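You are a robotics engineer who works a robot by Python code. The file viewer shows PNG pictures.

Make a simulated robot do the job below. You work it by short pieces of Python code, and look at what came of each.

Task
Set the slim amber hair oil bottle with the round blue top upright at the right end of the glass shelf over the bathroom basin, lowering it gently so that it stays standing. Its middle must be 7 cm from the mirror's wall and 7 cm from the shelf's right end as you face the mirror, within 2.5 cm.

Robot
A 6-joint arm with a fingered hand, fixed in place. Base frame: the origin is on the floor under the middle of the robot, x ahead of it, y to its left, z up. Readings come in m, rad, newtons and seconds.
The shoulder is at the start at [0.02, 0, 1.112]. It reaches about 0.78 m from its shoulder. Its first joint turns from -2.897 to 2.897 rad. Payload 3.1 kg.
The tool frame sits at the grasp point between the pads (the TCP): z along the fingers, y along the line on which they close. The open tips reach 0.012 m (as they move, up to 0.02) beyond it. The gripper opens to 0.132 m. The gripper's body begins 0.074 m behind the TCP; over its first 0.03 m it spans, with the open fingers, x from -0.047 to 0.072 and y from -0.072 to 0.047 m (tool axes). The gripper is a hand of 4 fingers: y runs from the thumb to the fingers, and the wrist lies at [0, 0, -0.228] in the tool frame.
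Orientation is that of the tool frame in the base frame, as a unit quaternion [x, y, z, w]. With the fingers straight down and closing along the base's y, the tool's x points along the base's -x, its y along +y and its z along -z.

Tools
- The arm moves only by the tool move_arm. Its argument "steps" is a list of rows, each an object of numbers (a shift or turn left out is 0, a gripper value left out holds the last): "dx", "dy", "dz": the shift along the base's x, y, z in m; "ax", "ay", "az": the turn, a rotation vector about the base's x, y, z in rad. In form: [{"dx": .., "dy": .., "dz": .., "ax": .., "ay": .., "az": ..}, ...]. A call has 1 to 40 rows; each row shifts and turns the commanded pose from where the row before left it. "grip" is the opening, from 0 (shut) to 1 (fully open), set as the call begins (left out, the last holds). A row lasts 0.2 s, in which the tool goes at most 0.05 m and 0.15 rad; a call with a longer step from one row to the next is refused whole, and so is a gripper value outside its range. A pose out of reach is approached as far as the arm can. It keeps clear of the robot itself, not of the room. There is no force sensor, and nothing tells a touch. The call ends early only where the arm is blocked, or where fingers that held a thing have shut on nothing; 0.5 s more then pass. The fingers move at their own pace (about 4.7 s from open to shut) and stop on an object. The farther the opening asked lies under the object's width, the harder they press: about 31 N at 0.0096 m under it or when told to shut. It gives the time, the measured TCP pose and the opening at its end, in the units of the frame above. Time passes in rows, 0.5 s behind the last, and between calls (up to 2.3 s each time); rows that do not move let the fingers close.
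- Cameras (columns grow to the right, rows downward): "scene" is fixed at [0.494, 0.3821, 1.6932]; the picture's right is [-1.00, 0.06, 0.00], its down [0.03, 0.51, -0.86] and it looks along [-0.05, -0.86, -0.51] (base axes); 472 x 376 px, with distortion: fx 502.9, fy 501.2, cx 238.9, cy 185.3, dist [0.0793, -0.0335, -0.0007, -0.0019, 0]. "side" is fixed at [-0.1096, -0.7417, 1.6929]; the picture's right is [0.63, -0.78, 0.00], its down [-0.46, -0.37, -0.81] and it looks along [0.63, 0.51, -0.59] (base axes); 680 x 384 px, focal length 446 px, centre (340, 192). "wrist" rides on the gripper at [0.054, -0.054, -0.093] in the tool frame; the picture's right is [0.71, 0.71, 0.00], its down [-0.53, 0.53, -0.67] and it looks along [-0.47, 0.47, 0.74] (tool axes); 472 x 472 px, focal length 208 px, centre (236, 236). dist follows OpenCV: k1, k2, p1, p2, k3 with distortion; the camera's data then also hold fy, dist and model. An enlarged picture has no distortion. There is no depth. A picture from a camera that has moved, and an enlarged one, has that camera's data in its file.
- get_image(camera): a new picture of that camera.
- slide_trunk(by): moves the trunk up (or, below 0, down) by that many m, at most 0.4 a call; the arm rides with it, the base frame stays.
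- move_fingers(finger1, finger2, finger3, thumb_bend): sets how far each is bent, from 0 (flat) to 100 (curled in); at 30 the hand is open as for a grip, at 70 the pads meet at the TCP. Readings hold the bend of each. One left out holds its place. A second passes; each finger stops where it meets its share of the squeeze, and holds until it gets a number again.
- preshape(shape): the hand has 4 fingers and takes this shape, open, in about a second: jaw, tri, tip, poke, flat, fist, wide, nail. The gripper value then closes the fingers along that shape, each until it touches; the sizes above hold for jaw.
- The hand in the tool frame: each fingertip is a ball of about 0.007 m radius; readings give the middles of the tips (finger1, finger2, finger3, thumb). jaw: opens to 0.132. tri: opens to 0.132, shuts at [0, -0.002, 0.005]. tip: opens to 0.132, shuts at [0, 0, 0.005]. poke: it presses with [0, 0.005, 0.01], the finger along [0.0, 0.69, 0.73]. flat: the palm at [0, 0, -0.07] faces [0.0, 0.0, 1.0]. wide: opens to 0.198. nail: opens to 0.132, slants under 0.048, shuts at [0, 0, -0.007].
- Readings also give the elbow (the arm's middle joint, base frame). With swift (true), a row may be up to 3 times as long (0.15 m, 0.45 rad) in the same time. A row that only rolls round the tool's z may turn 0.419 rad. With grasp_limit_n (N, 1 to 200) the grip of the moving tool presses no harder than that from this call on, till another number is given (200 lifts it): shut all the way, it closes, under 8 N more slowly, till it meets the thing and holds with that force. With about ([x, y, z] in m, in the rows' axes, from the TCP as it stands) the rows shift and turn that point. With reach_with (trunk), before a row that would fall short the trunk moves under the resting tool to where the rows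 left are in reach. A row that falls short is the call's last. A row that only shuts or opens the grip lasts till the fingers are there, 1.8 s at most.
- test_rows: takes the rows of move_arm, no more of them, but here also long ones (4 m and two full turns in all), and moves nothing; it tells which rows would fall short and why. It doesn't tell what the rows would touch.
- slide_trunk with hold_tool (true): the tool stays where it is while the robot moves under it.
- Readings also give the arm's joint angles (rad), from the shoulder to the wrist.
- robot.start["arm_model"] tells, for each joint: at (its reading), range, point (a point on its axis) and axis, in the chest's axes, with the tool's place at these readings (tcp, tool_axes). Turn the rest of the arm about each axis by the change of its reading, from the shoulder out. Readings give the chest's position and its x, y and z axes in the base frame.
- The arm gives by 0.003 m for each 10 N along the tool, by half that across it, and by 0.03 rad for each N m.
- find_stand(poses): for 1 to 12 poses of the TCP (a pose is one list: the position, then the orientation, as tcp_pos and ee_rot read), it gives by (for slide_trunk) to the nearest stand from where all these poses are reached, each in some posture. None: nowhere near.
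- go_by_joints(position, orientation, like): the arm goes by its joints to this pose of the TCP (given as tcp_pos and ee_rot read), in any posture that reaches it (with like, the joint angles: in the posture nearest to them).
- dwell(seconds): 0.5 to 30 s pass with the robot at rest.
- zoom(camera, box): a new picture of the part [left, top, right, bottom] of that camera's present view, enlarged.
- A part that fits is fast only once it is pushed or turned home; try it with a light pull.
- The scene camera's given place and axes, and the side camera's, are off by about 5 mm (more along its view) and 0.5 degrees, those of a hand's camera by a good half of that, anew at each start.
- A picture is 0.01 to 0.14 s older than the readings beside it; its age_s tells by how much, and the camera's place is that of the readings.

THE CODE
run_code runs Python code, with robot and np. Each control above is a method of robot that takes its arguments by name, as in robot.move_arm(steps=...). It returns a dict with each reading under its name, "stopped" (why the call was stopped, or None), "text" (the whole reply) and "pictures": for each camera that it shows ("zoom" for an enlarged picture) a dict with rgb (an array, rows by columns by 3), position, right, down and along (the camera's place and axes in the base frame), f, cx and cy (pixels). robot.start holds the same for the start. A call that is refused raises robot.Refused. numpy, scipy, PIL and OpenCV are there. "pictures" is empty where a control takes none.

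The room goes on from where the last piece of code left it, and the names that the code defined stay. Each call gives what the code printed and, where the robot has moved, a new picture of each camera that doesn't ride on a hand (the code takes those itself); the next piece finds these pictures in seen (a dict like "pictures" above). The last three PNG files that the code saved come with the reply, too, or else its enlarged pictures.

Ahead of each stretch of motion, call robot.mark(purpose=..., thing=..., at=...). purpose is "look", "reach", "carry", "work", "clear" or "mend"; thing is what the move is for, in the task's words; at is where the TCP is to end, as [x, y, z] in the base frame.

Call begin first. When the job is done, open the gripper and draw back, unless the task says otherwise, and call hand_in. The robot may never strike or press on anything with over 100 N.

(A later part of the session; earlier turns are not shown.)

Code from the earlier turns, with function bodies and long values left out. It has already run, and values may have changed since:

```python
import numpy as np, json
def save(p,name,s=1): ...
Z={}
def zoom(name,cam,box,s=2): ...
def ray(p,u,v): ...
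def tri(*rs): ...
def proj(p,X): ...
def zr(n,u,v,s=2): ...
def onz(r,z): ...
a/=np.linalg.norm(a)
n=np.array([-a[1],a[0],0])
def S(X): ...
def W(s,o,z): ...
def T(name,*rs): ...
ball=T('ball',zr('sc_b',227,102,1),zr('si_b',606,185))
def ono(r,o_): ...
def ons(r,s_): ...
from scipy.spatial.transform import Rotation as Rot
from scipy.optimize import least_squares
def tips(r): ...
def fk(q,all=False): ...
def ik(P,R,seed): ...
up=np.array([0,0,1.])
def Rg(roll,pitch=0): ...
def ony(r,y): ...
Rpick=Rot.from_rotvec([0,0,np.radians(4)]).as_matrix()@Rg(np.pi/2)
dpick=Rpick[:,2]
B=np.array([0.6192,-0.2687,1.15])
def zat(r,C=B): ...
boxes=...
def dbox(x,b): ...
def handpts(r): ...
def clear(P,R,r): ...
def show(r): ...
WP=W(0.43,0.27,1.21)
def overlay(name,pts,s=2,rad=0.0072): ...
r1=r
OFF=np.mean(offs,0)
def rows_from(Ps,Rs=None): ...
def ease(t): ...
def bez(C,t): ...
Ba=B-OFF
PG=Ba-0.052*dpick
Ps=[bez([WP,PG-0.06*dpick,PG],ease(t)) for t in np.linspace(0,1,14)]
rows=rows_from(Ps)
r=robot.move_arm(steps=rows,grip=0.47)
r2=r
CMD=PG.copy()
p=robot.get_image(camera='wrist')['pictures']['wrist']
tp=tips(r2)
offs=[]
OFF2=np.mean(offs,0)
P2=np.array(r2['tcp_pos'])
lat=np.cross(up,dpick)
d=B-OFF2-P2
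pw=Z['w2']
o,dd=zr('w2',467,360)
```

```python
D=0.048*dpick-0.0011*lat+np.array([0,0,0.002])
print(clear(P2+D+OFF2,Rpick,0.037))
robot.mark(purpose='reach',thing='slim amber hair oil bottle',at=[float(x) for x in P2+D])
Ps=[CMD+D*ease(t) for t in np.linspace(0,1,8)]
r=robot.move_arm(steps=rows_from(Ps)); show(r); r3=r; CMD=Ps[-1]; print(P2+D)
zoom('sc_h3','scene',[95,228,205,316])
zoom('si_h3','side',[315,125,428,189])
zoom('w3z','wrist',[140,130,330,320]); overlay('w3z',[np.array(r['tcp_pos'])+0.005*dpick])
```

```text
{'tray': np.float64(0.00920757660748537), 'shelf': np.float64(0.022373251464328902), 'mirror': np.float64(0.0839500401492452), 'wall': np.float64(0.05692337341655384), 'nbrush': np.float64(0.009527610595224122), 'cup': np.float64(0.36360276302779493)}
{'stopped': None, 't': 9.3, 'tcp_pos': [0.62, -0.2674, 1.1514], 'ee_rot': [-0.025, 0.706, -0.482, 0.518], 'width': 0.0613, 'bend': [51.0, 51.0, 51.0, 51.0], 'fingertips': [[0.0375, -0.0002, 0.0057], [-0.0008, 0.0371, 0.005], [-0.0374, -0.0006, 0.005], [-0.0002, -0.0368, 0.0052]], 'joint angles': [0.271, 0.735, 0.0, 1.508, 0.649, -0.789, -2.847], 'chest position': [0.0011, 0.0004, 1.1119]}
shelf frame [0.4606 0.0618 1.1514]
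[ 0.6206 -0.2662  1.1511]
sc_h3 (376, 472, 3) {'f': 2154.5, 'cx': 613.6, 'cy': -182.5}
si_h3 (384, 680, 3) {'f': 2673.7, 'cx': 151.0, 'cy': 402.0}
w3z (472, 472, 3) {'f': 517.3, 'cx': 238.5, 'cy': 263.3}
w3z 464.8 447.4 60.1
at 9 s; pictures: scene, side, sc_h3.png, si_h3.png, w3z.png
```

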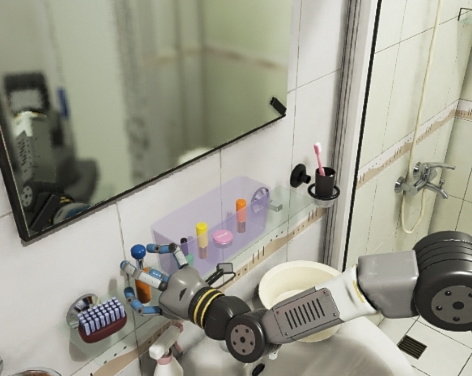

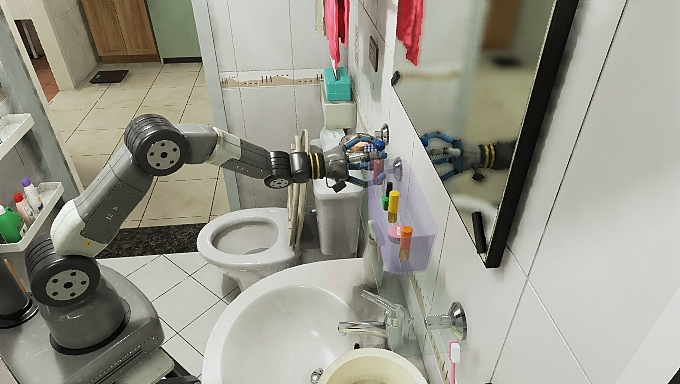

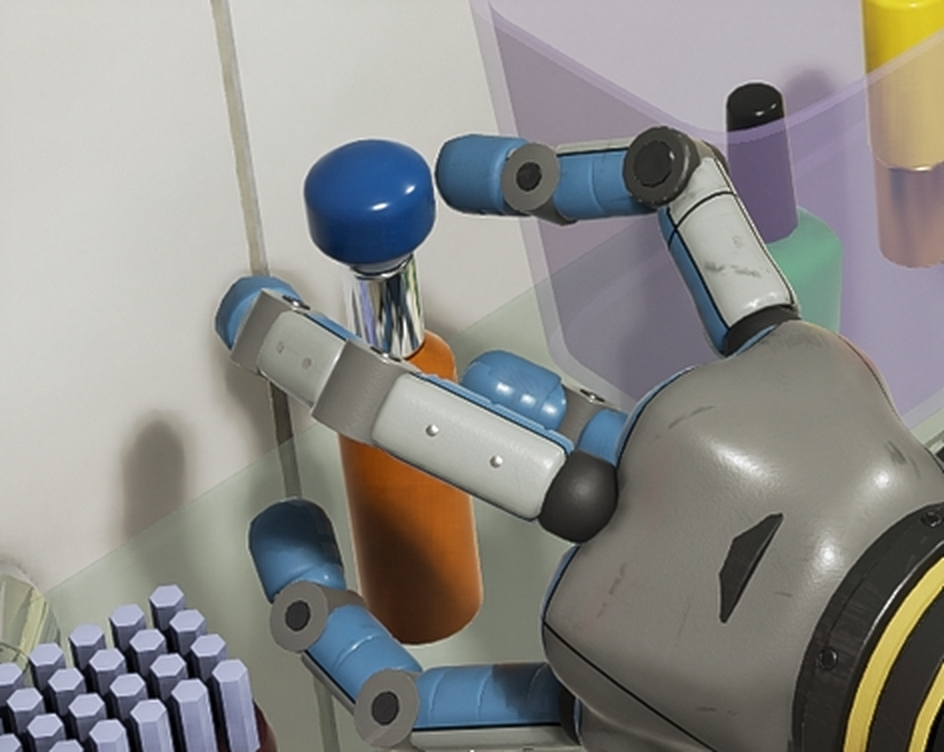

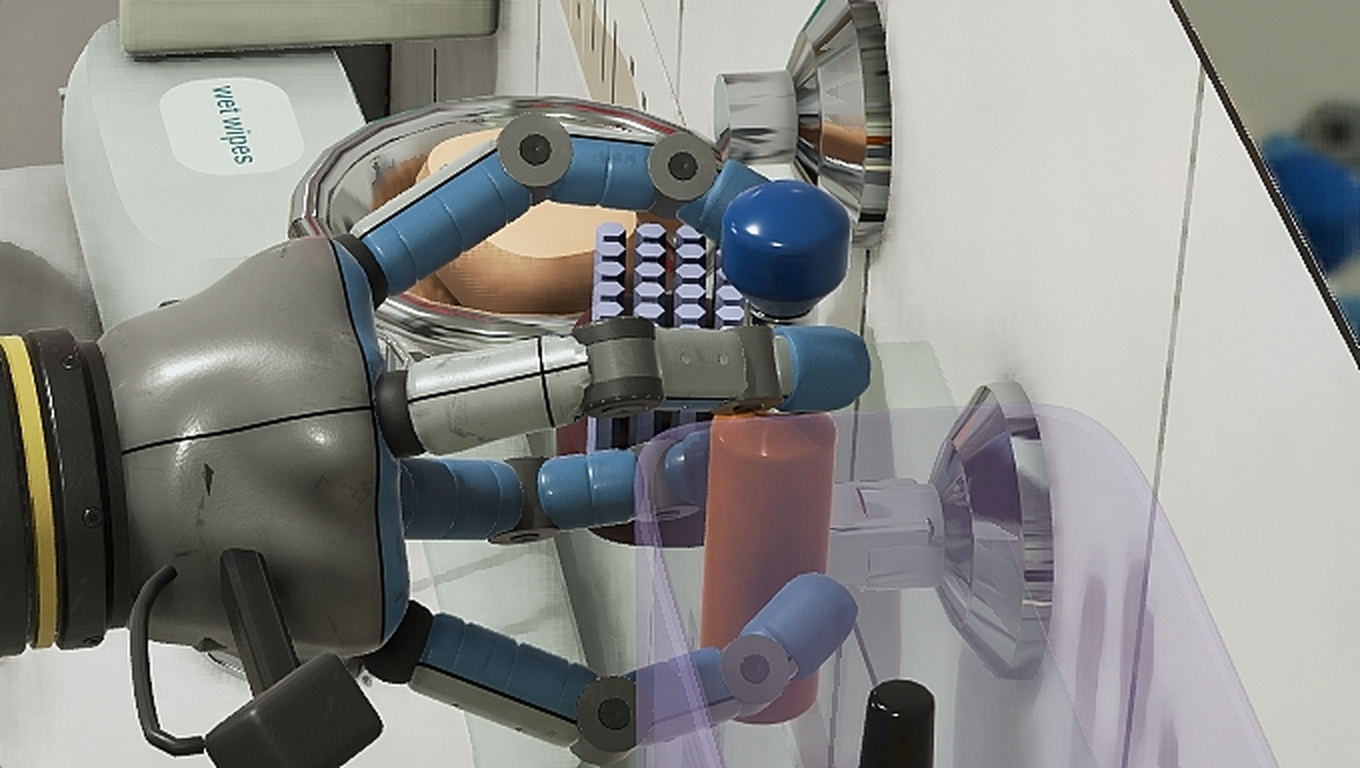

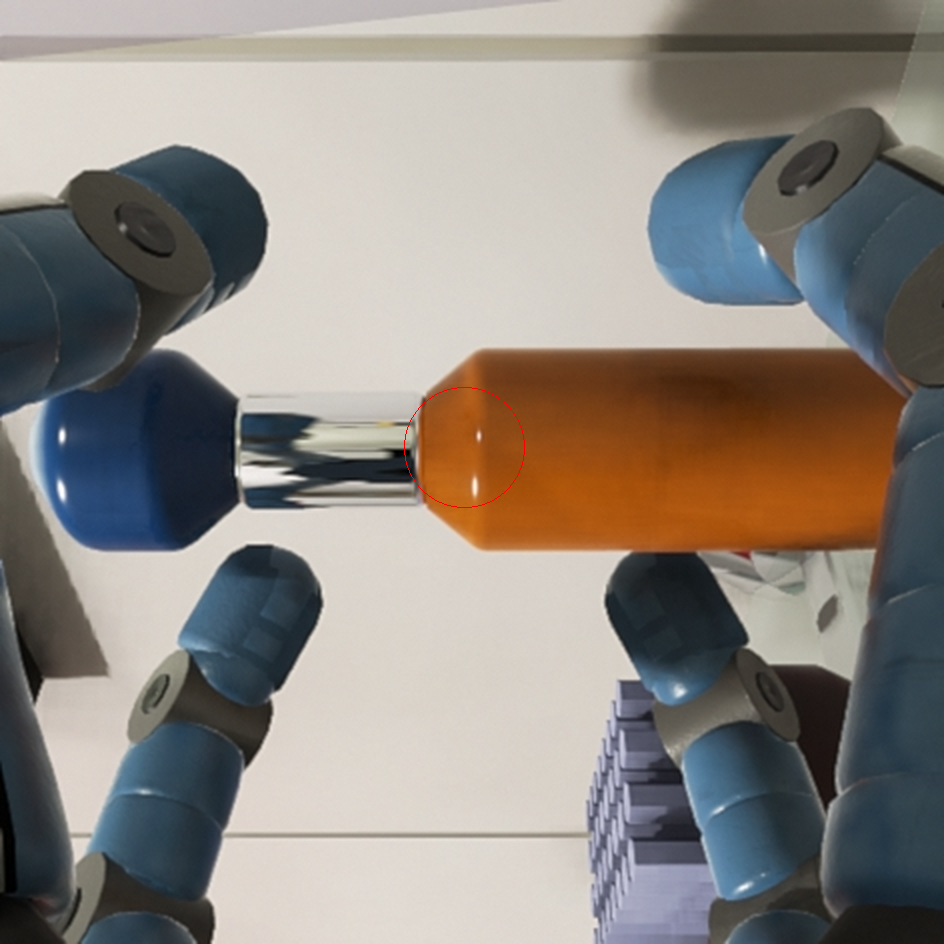

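```python
r=robot.move_arm(steps=[{}],grip=0.0,grasp_limit_n=7); show(r); r4=r; print(r['text'])
zoom('sc_h4','scene',[95,228,205,316])
zoom('si_h4','side',[315,125,428,189])
zoom('w4z','wrist',[140,130,330,320])
```

```text
{'stopped': None, 't': 11.6, 'tcp_pos': [0.62, -0.2672, 1.1514], 'ee_rot': [-0.025, 0.706, -0.482, 0.518], 'width': 0.0241, 'bend': [61.0, 61.0, 67.0, 64.0], 'fingertips': [[0.0226, -0.0009, 0.0052], [-0.0001, 0.0226, 0.0054], [-0.0128, 0.0001, 0.005], [-0.0005, -0.0154, 0.0038]], 'joint angles': [0.269, 0.735, 0.0, 1.508, 0.649, -0.787, -2.847], 'chest position': [0.001, 0.0004, 1.1119]}
shelf frame [0.4608 0.0619 1.1514]
t: 11.6
tcp_pos: [0.62, -0.2672, 1.1514]
ee_rot: [-0.025, 0.706, -0.482, 0.518]
width: 0.0241
shape: jaw
bend: [61.0, 61.0, 67.0, 64.0]
fingertips: [[0.0226, -0.0009, 0.0052], [-0.0001, 0.0226, 0.0054], [-0.0128, 0.0001, 0.005], [-0.0005, -0.0154, 0.0038]]
joint angles: [0.269, 0.735, 0.0, 1.508, 0.649, -0.787, -2.847]
elbow: [0.2189, -0.0567, 1.2919]
joints allow a turn about the tool's z of: [5.76, -0.175]
trunk travel left (down, up): [-0.237, 0.149]
chest position: [0.001, 0.0004, 1.1119]
chest axes: [[1.0, 0.0, -0.0013], [0.0, 1.0, -0.0004], [0.0013, 0.0004, 1.0]]
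sc_h4 (376, 472, 3) {'f': 2154.5, 'cx': 613.6, 'cy': -182.5}
si_h4 (384, 680, 3) {'f': 2673.7, 'cx': 151.0, 'cy': 402.0}
w4z (472, 472, 3) {'f': 517.3, 'cx': 238.5, 'cy': 263.3}
at 12 s; pictures: scene, side, sc_h4.png, si_h4.png, w4z.png
```

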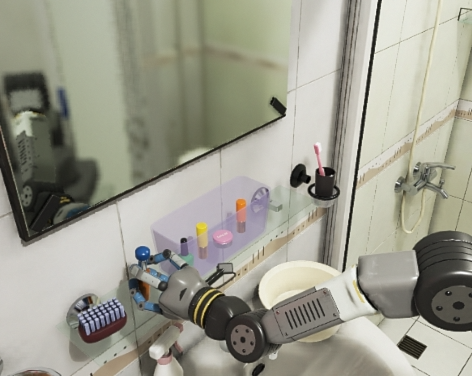

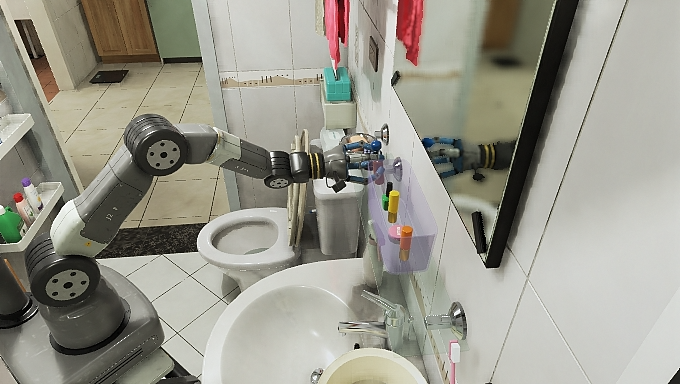

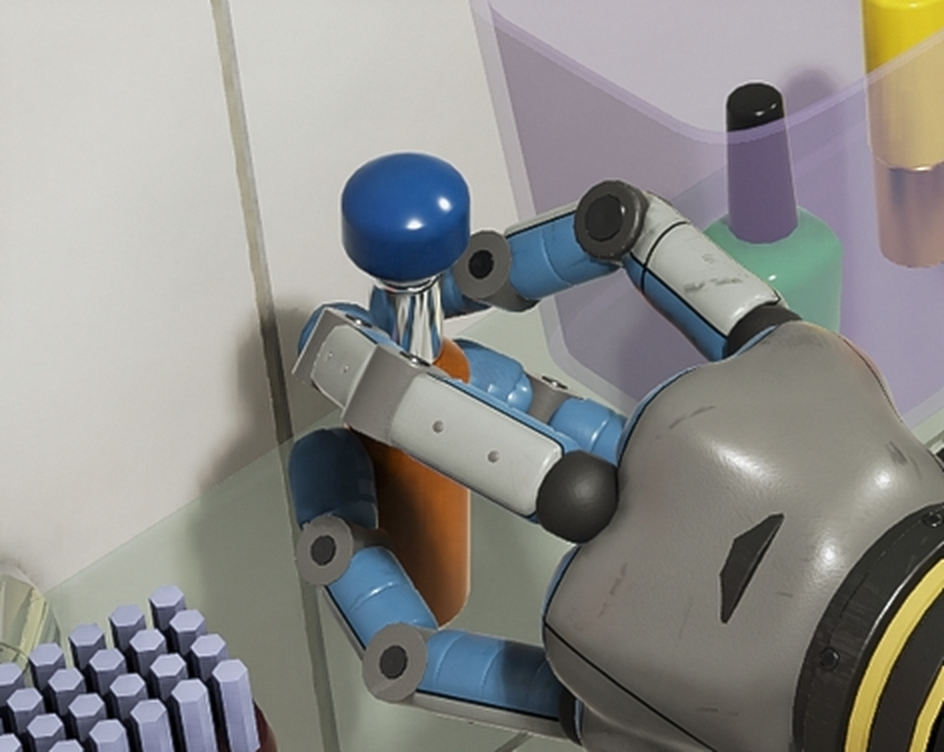

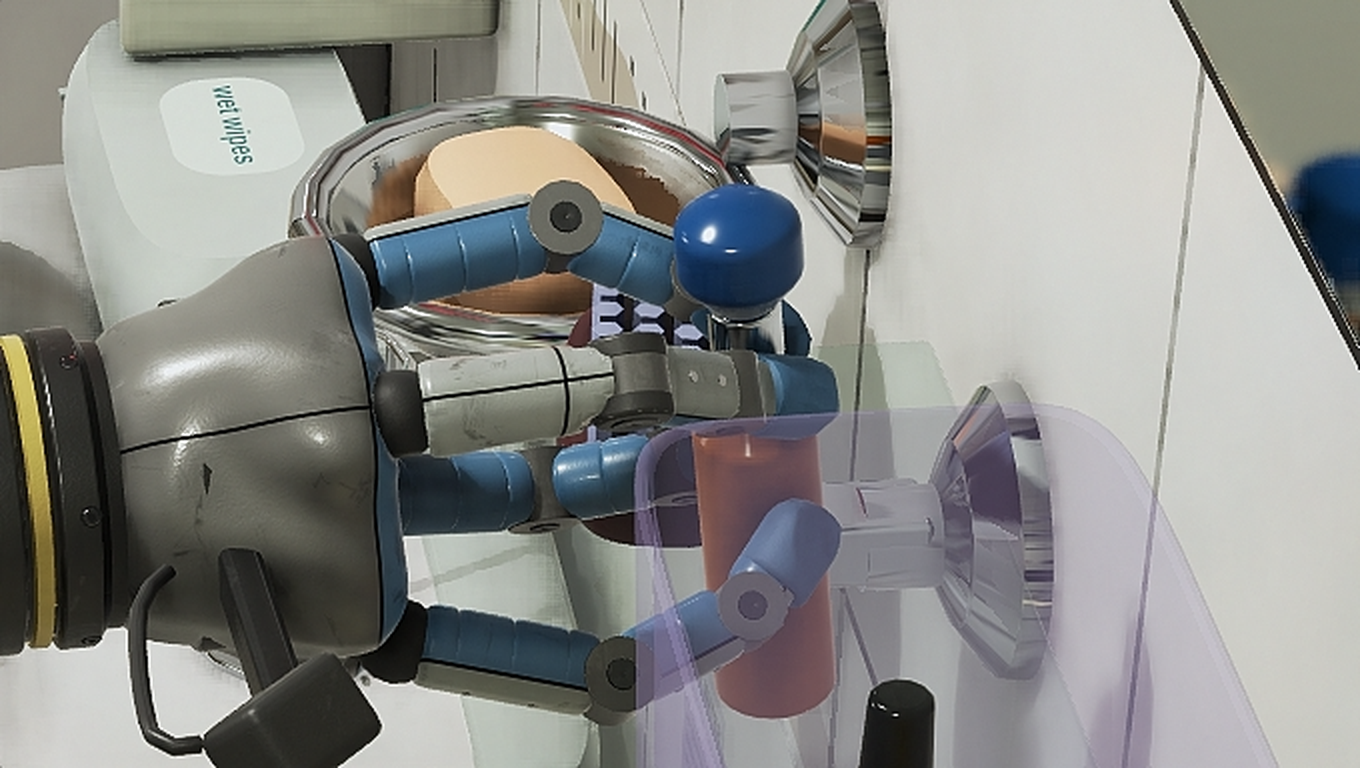

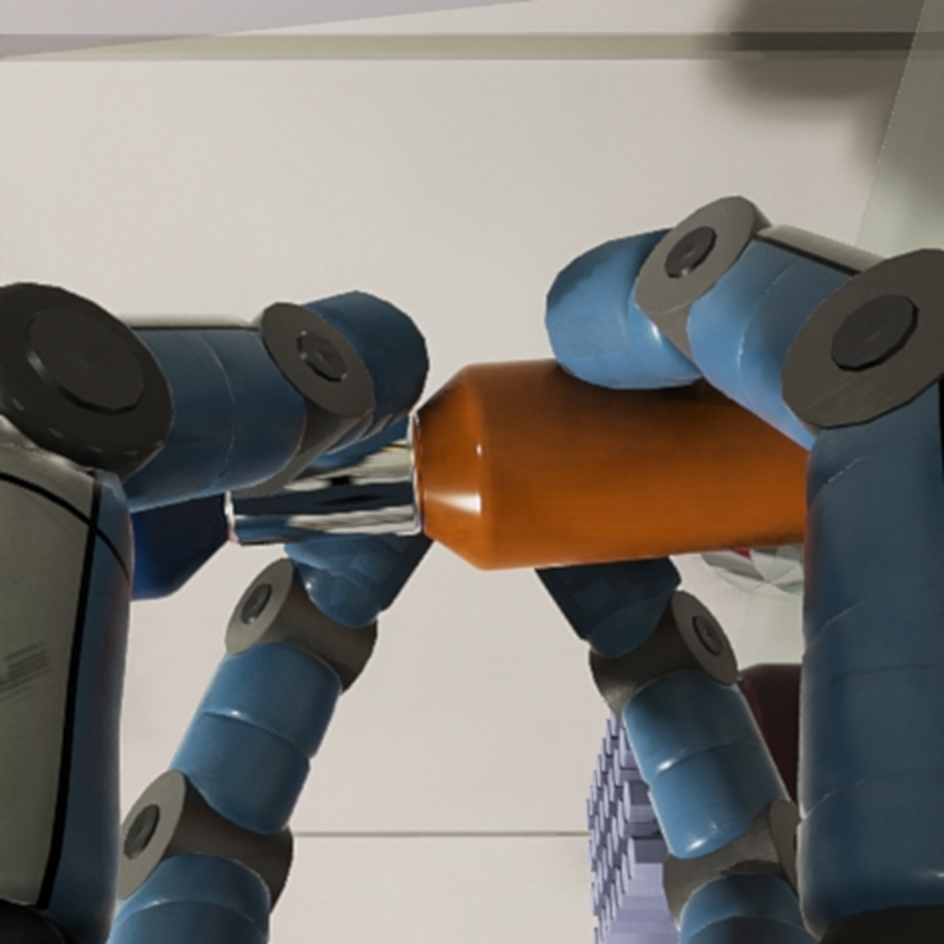

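```python
rr=robot.get_image(camera='wrist'); print(rr['text'])
zoom('sc_h5','scene',[95,228,205,316])
zoom('si_h5','side',[315,125,428,189])
zoom('w5z','wrist',[140,130,330,320])
T('ball before',zr('sc_h3',370,202),zr('si_h3',786,243))
T('ball now',zr('sc_h4',406,217),zr('si_h4',739,247))
```

```text
taken
sc_h5 (376, 472, 3) {'f': 2154.5, 'cx': 613.6, 'cy': -182.5}
si_h5 (384, 680, 3) {'f': 2673.7, 'cx': 151.0, 'cy': 402.0}
w5z (472, 472, 3) {'f': 517.3, 'cx': 238.5, 'cy': 263.3}
ball before [ 0.6193 -0.2686  1.1879] [0.4593 0.0615 1.1879] [0.0004 0.0004]
ball now [ 0.6119 -0.2631  1.1884] [0.458  0.0706 1.1884] [0.0004 0.0004]
at 12 s; pictures: sc_h5.png, si_h5.png, w5z.png
```

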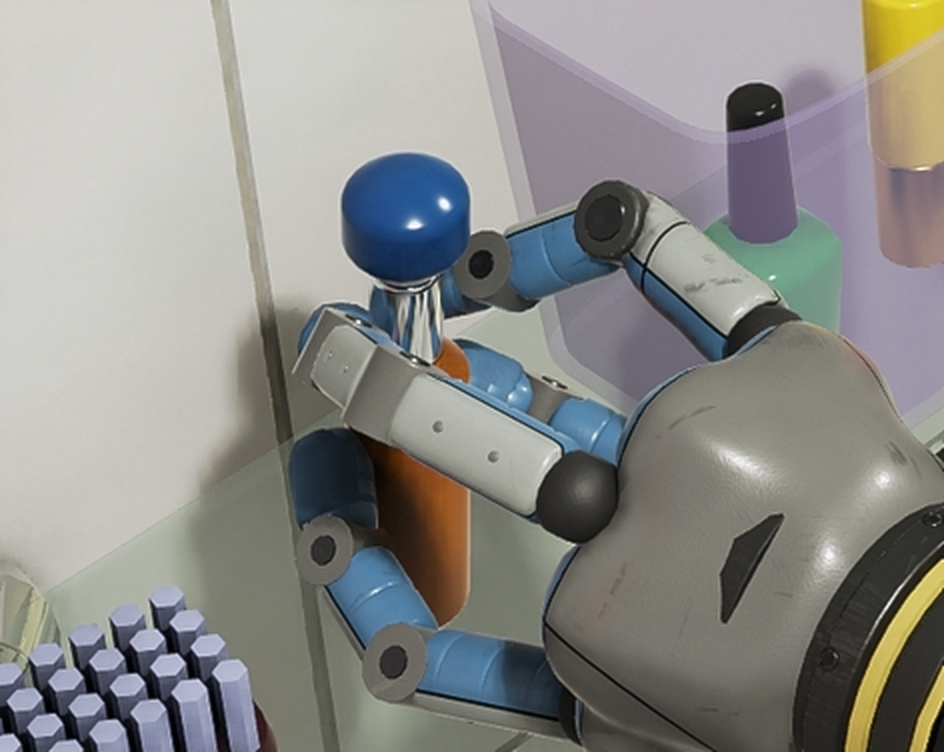

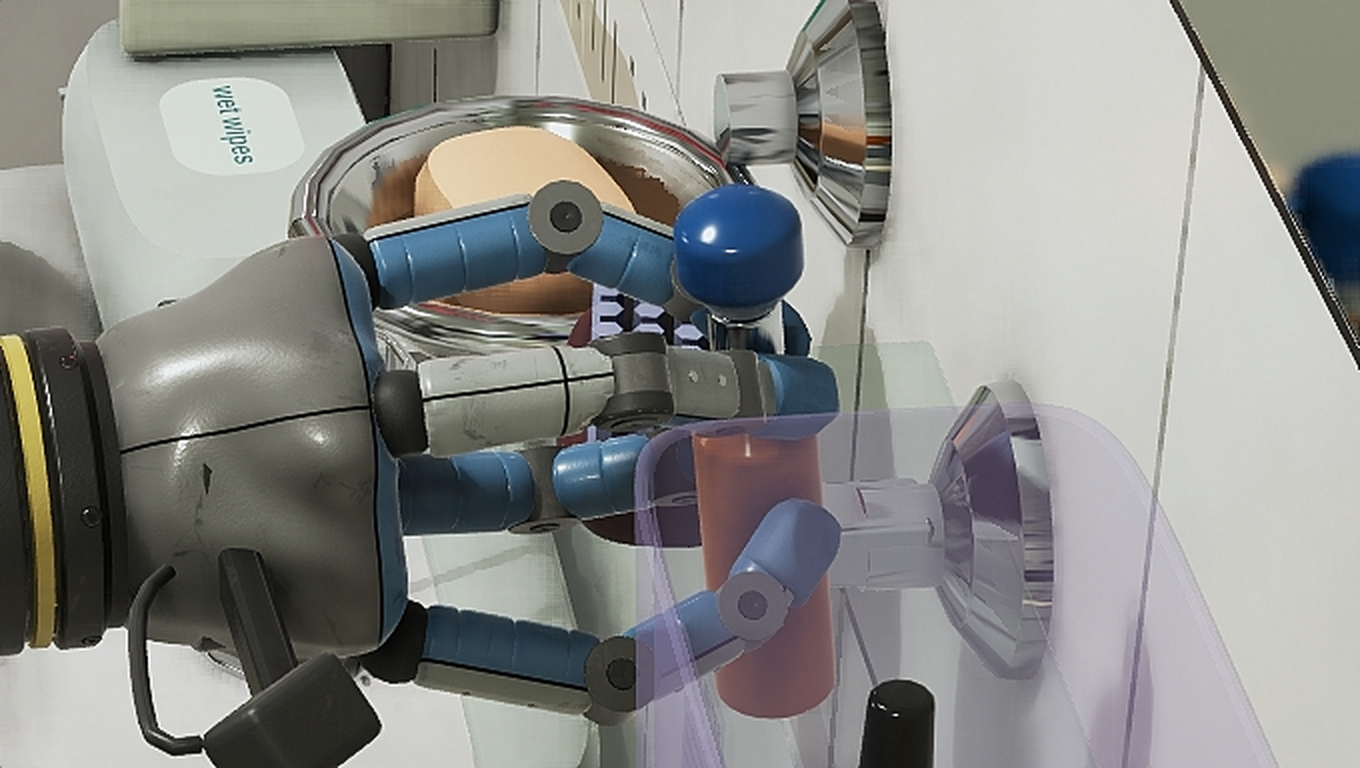

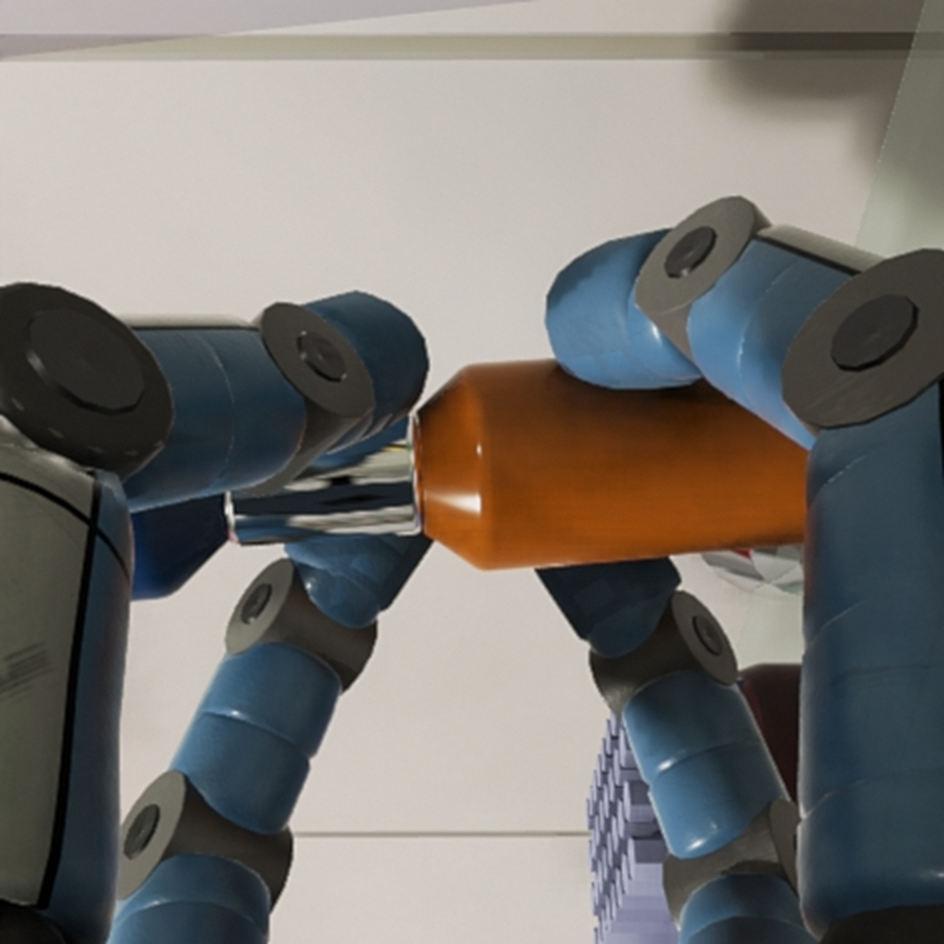

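```python
TG=W(0.07,0.061,1.15)-OFF2
robot.mark(purpose='carry',thing='slim amber hair oil bottle',at=[float(x) for x in TG])
D=np.array([0,0,0.022])-0.006*dpick
Ps=[bez([CMD,CMD+np.array([0,0,0.014]),CMD+D],ease(t)) for t in np.linspace(0,1,6)]
r=robot.move_arm(steps=rows_from(Ps)); show(r); r5=r; CMD=Ps[-1]
zoom('sc_h6','scene',[95,220,205,308])
zoom('si_h6','side',[315,120,428,184])
zoom('w6z','wrist',[140,130,330,320])
```

```text
{'stopped': None, 't': 13.1, 'tcp_pos': [0.614, -0.2624, 1.1714], 'ee_rot': [-0.025, 0.706, -0.482, 0.518], 'width': 0.0239, 'bend': [61.0, 61.0, 67.0, 64.0], 'fingertips': [[0.0226, -0.0009, 0.0052], [-0.0001, 0.0226, 0.0054], [-0.0128, 0.0001, 0.005], [0.0002, -0.0147, 0.0034]], 'joint angles': [0.264, 0.675, 0.0, 1.527, 0.681, -0.759, -2.887], 'chest position': [0.0011, 0.0004, 1.1119]}
shelf frame [0.46   0.0696 1.1714]
sc_h6 (376, 472, 3) {'f': 2152.5, 'cx': 613.6, 'cy': -148.2}
si_h6 (384, 680, 3) {'f': 2673.7, 'cx': 151.0, 'cy': 432.0}
w6z (472, 472, 3) {'f': 517.3, 'cx': 238.5, 'cy': 263.3}
at 13 s; pictures: scene, side, sc_h6.png, si_h6.png, w6z.png
```

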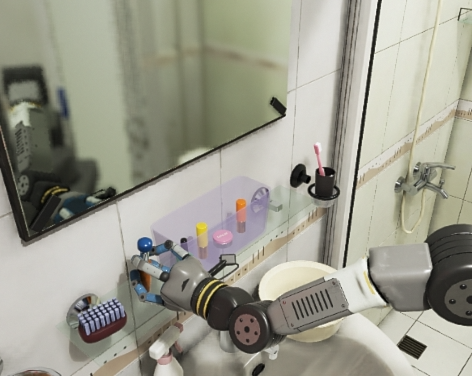

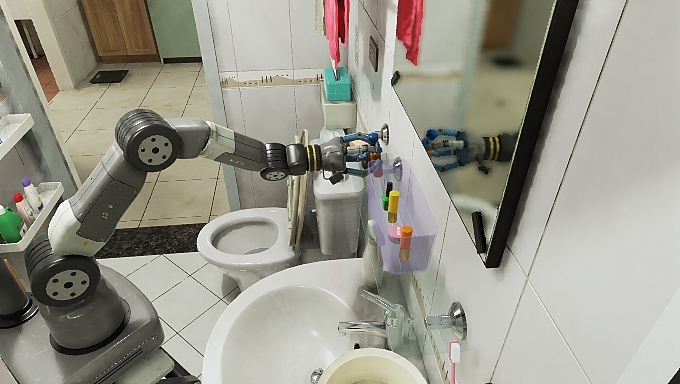

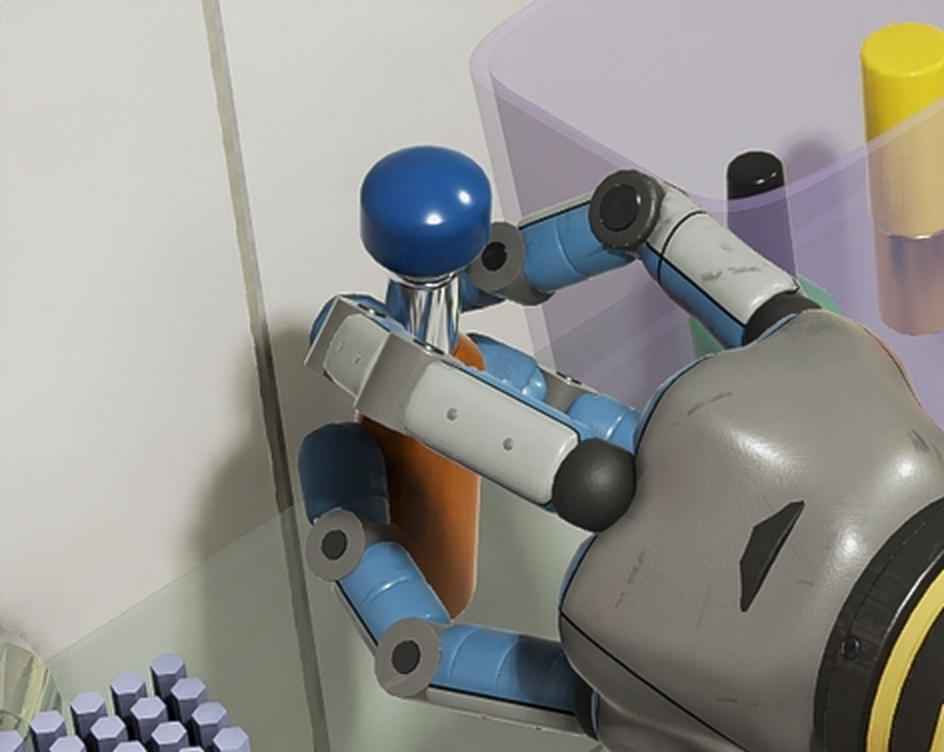

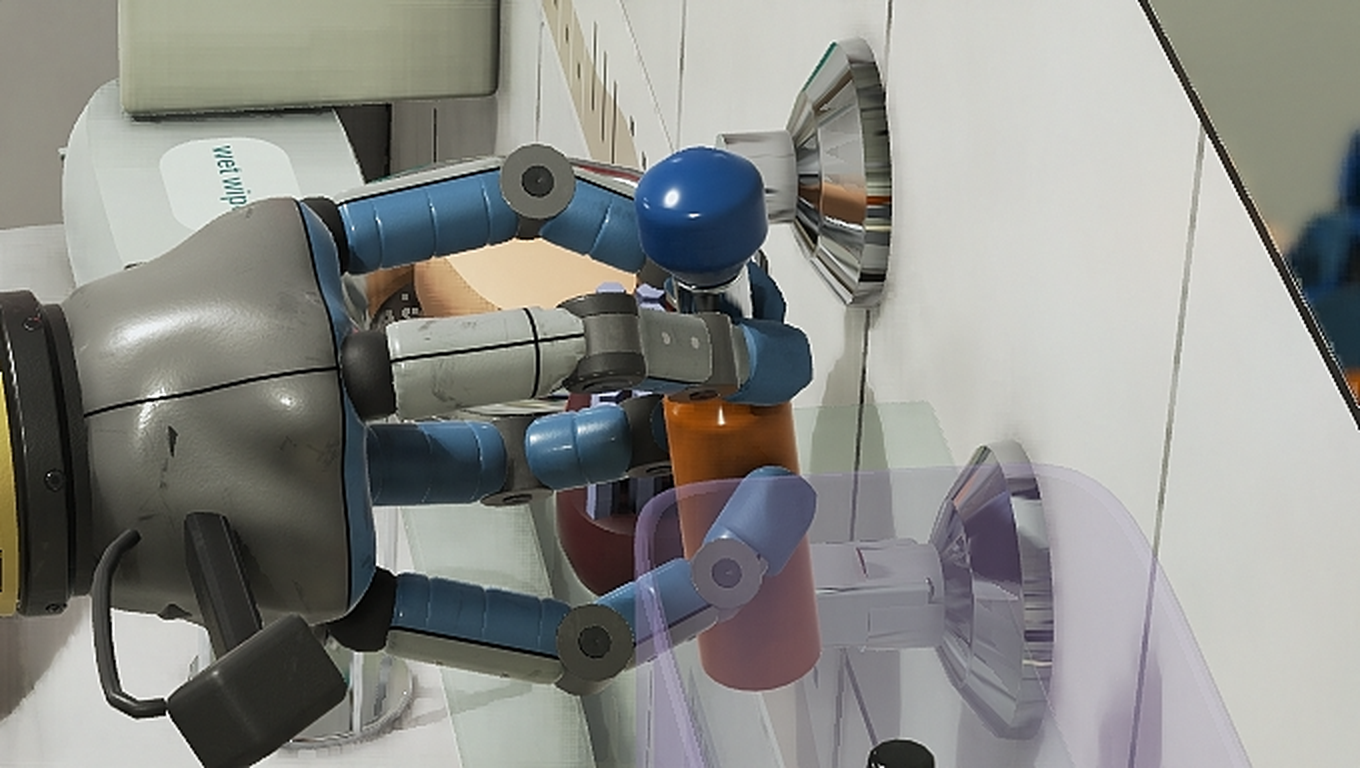

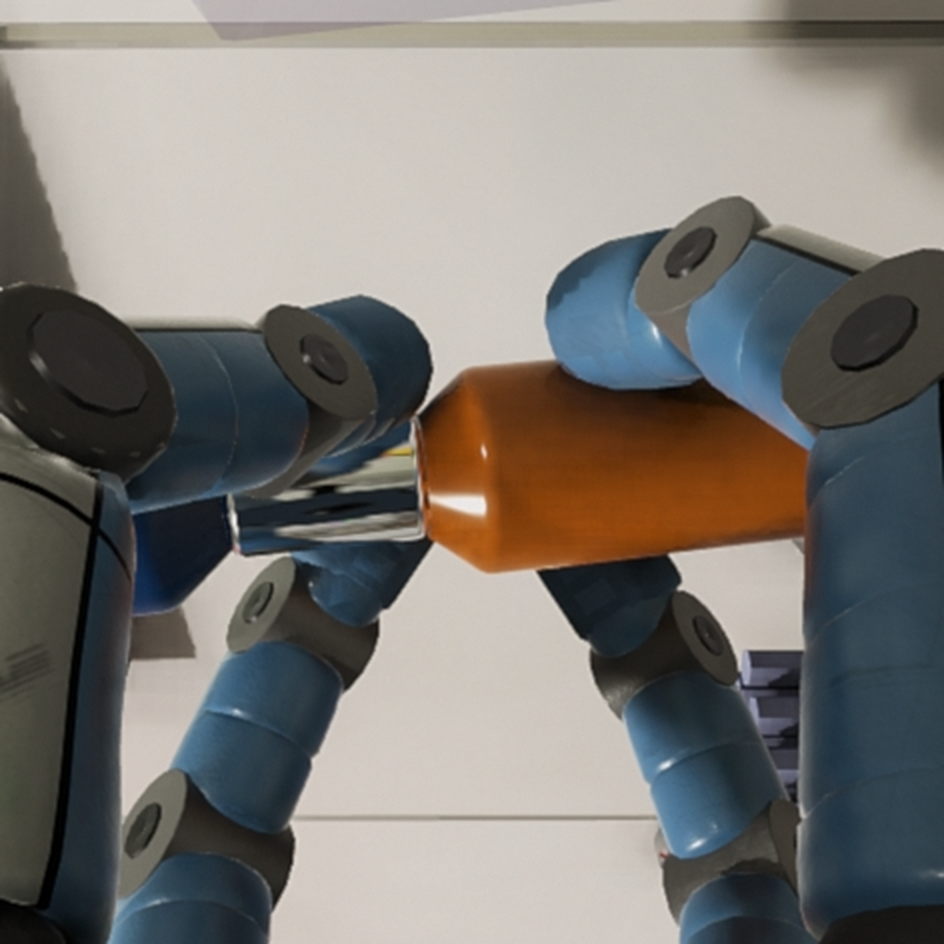

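```python
LB=1.1878-1.0845   # ball centre above the base
def fit_axis(edges,balls,c0):
    def f(x):
        c=x[:3]; u=x[3]*a+x[4]*n+up; u/=np.linalg.norm(u); res=[]
        for o,d in edges:
            m=np.cross(d,u); m/=np.linalg.norm(m); res.append(abs((c-o)@m)-0.0119)
        for o,d in balls: res+=list(np.cross(c-o,d))
        return np.array(res)*1000
    s=least_squares(f,np.r_[c0,0,0.05]); x=s.x; u=x[3]*a+x[4]*n+up; u/=np.linalg.norm(u)
    print('ball',S(x[:3]),'lean left/out deg',np.degrees(np.arctan(x[3:])),'base',S(x[:3]-LB*u),'res',np.round(s.fun,2))
    return x[:3],u
bl=[zr('sc_h6',425,212),zr('si_h6',701,211)]
ed=[zr('si_h6',*q) for q in [(665,415),(702,655),(792,410),(820,650)]]+[zr('sc_h6',*q) for q in [(481,490),(477,580)]]
c,u=fit_axis(ed,bl,tri(*bl)[0])
# wrist view: the edges' common direction
def wrist_dir(nm,e1,e2):
    ms=[]
    for e in (e1,e2):
        m=np.cross(zr(nm,*e[0])[1],zr(nm,*e[1])[1]); ms.append(m/np.linalg.norm(m))
    m=ms[0]+ms[1]; return m/np.linalg.norm(m)
m=wrist_dir('w6z',[(475,367),(556,361)],[(495,572),(800,538)]); print('wrist plane check deg',np.degrees(np.arcsin(m@u)),m@a,m@n)
R5=Rot.from_quat(r5['ee_rot']).as_matrix(); P5=np.array(r5['tcp_pos'])
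u_t=R5.T@u; base_t=R5.T@(c-LB*u-OFF2-P5); print('in tool',u_t,base_t)
w=np.cross(u,up); Rfix=Rot.from_rotvec(w/np.linalg.norm(w)*np.arcsin(np.linalg.norm(w))).as_matrix()
Rplace=Rot.from_rotvec([0,0,np.radians(-6)]).as_matrix()@Rfix@Rpick
OFFP=np.array([-0.0035,-0.001,-0.0005])
PL=W(0.07,0.061,1.0845)-OFFP-Rplace@base_t; print('place',PL,S(PL))
HOV=PL+np.array([0,0,0.014])
s0=S(CMD); s1=S(HOV)
C=[CMD,W(s0[0]+0.0,0.17,s0[2]+0.012),W(s0[0]+0.02,0.185,1.19),W(0.27,0.16,1.19),W(s1[0]-0.02,0.185,1.19),W(s1[0],0.15,1.185),HOV]
tt=np.linspace(0,1,400); cur=np.array([bez(C,t) for t in tt]); L=np.r_[0,np.cumsum(np.linalg.norm(np.diff(cur,axis=0),axis=1))]
N=30; fr=ease(np.linspace(0,1,N+1))
Ps=[bez(C,np.interp(f*L[-1],L,tt)) for f in fr]
wv=Rot.from_matrix(Rplace@Rpick.T).as_rotvec()
Rs=[Rot.from_rotvec(wv*ease(np.clip((f-0.12)/0.75,0,1))).as_matrix()@Rpick for f in fr]
q=np.array(r5['joint angles'])
for P,R in zip(Ps,Rs):
    q,e=ik(P,R,q); cl=clear(P+OFF2,R,0.023)
    bc=min(dbox(S(P+OFF2+R@(base_t+h*u_t)),boxes['tray'])-0.012 for h in np.linspace(0,0.11,6))
    print(S(P),min(cl,key=cl.get),round(min(cl.values()),3),'bottle-tray',round(bc,3),q[3:])
rows=rows_from(Ps,Rs); print(L[-1],robot.test_rows(steps=rows)['text'])
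```

```text
ball [0.4577 0.0786 1.2093] lean left/out deg [-0.1294  9.4969] base [0.4579 0.0615 1.1075] res [-0.17 -0.47  0.07 -0.56  0.14 -0.08  0.33  0.2  -0.19  0.1  -0.29 -0.14]
wrist plane check deg 0.964731039114457 0.7317045476587558 0.6750801672236171
in tool [-0.7041 -0.6911 -0.1632] [0.044  0.045  0.0105]
place [ 0.3484 -0.5456  1.1488] [0.0718 0.0593 1.1488]
[0.4605 0.0695 1.1724] tray 0.014 bottle-tray 0.041 [ 1.5225  0.6856 -0.7556 -2.8931]
[0.4605 0.0712 1.1727] tray 0.015 bottle-tray 0.041 [ 1.5313  0.6857 -0.7594 -2.8916]
[0.4605 0.0762 1.1733] tray 0.017 bottle-tray 0.041 [ 1.5565  0.6863 -0.7701 -2.8877]
[0.4606 0.0842 1.1742] tray 0.022 bottle-tray 0.041 [ 1.5958  0.6883 -0.7868 -2.8823]
[0.4607 0.095  1.1756] tray 0.023 bottle-tray 0.041 [ 1.6469  0.6925 -0.8085 -2.8763]
[0.4603 0.1084 1.1774] tray 0.028 bottle-tray 0.041 [ 1.7087  0.6984 -0.8341 -2.8697]
[0.4579 0.1239 1.1796] tray 0.031 bottle-tray 0.042 [ 1.7821  0.7026 -0.8619 -2.8599]
[0.4501 0.1397 1.182 ] tray 0.036 bottle-tray 0.043 [ 1.868   0.6943 -0.8869 -2.8402]
[0.4347 0.1518 1.1841] tray 0.041 bottle-tray 0.042 [ 1.9543  0.6646 -0.8993 -2.808 ]
[0.4146 0.1592 1.1856] tray 0.048 bottle-tray 0.042 [ 2.0284  0.6185 -0.8975 -2.7692]
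[0.3922 0.1636 1.1866] tray 0.052 bottle-tray 0.047 [ 2.0903  0.5624 -0.885  -2.7276]
[0.3683 0.1664 1.1873] tray 0.055 bottle-tray 0.05 [ 2.1413  0.4982 -0.8637 -2.6835]
[0.3433 0.168  1.1878] tray 0.057 bottle-tray 0.052 [ 2.1819  0.4259 -0.8354 -2.6359]
[0.3176 0.1688 1.1881] tray 0.059 bottle-tray 0.054 [ 2.212   0.3447 -0.8016 -2.583 ]
[0.2914 0.169  1.1883] tray 0.059 bottle-tray 0.055 [ 2.2312  0.2536 -0.7646 -2.5231]
[0.265  0.1687 1.1883] tray 0.059 bottle-tray 0.056 [ 2.2395  0.152  -0.7272 -2.4546]
[0.2386 0.1678 1.1882] tray 0.059 bottle-tray 0.056 [ 2.2369  0.0405 -0.6925 -2.3769]
[0.2125 0.1663 1.1879] tray 0.057 bottle-tray 0.056 [ 2.2235 -0.0788 -0.6632 -2.2913]
[0.1868 0.1641 1.1874] tray 0.054 bottle-tray 0.054 [ 2.1997 -0.2018 -0.6413 -2.2006]
[0.162  0.161  1.1867] tray 0.051 bottle-tray 0.052 [ 2.166  -0.323  -0.6274 -2.1096]
[0.1384 0.1566 1.1857] tray 0.046 bottle-tray 0.051 [ 2.1223 -0.4364 -0.6208 -2.0232]
[0.1164 0.1504 1.1842] tray 0.046 bottle-tray 0.056 [ 2.0682 -0.5359 -0.6191 -1.9462]
[0.0971 0.1413 1.1821] tray 0.051 bottle-tray 0.064 [ 2.0025 -0.6151 -0.6185 -1.8831]
[0.0826 0.1283 1.1791] tray 0.057 bottle-tray 0.069 [ 1.9256 -0.6659 -0.6134 -1.8392]
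[0.0749 0.1126 1.1754] cup 0.053 bottle-tray 0.072 [ 1.8469 -0.6856 -0.6005 -1.8171]
[0.0722 0.0974 1.1719] cup 0.047 bottle-tray 0.073 [ 1.7766 -0.6877 -0.5827 -1.8078]
[0.0717 0.0843 1.1688] cup 0.037 bottle-tray 0.074 [ 1.7165 -0.6852 -0.5648 -1.8026]
[0.0717 0.0737 1.1663] cup 0.026 bottle-tray 0.074 [ 1.6669 -0.6834 -0.5491 -1.7979]
[0.0718 0.0658 1.1644] cup 0.018 bottle-tray 0.073 [ 1.6291 -0.6833 -0.5369 -1.7933]
[0.0718 0.061  1.1632] cup 0.013 bottle-tray 0.073 [ 1.605  -0.684  -0.529  -1.7897]
[0.0718 0.0593 1.1628] cup 0.012 bottle-tray 0.073 [ 1.5966 -0.6844 -0.5263 -1.7883]
0.5293665563590823 every row is in reach
fingertips at the last pose, as now bent (base frame): [[0.339, -0.558, 1.146], [0.362, -0.537, 1.147], [0.359, -0.543, 1.171], [0.345, -0.557, 1.172]]
at 13 s; pictures: scene, side
```

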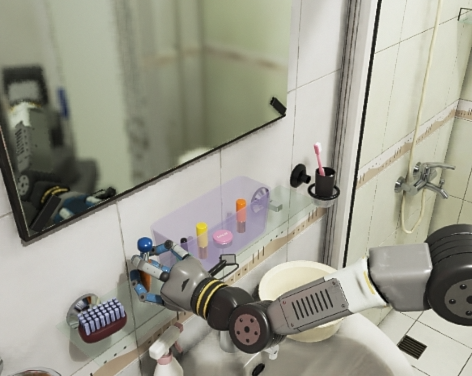

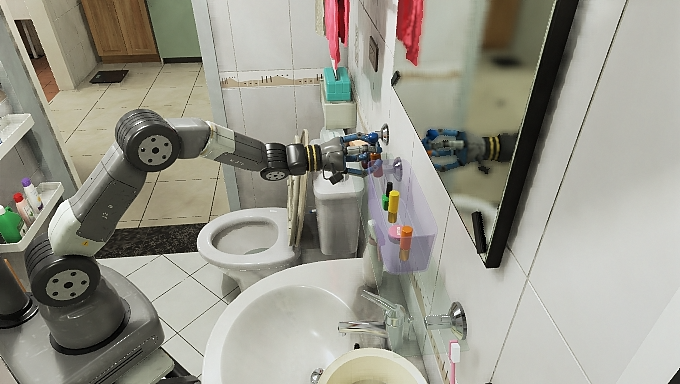

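```python
robot.mark(purpose='carry',thing='slim amber hair oil bottle',at=[float(x) for x in PL])
r=robot.move_arm(steps=rows); show(r); r6=r; CMD=Ps[-1]; RC=Rs[-1]
print(CMD,Rot.from_matrix(Rot.from_quat(r['ee_rot']).as_matrix()@RC.T).as_rotvec())
zoom('sc_7','scene',[235,140,335,220])
zoom('si_7','side',[360,250,500,350])
zoom('w7z','wrist',[140,130,330,320])
```

```text
{'stopped': None, 't': 19.6, 'tcp_pos': [0.3499, -0.5478, 1.163], 'ee_rot': [0.012, 0.763, -0.463, 0.452], 'width': 0.0249, 'bend': [61.0, 61.0, 68.0, 64.0], 'fingertips': [[0.0233, -0.0001, 0.0041], [0.0003, 0.022, 0.004], [-0.0117, 0.0002, 0.0032], [0.0001, -0.0134, 0.0025]], 'joint angles': [1.143, 0.574, 0.0, 1.59, -0.686, -0.525, -1.791], 'chest position': [-0.0006, -0.0011, 1.1119]}
shelf frame [0.0713 0.0567 1.163 ]
[ 0.3484 -0.5456  1.1628] [-0.0048  0.0032  0.0017]
sc_7 (376, 472, 3) {'f': 2358.0, 'cx': 20.1, 'cy': 212.9}
si_7 (384, 680, 3) {'f': 1711.2, 'cx': -5.6, 'cy': -222.7}
w7z (472, 472, 3) {'f': 517.3, 'cx': 238.5, 'cy': 263.3}
at 20 s; pictures: scene, side, sc_7.png, si_7.png, w7z.png
```

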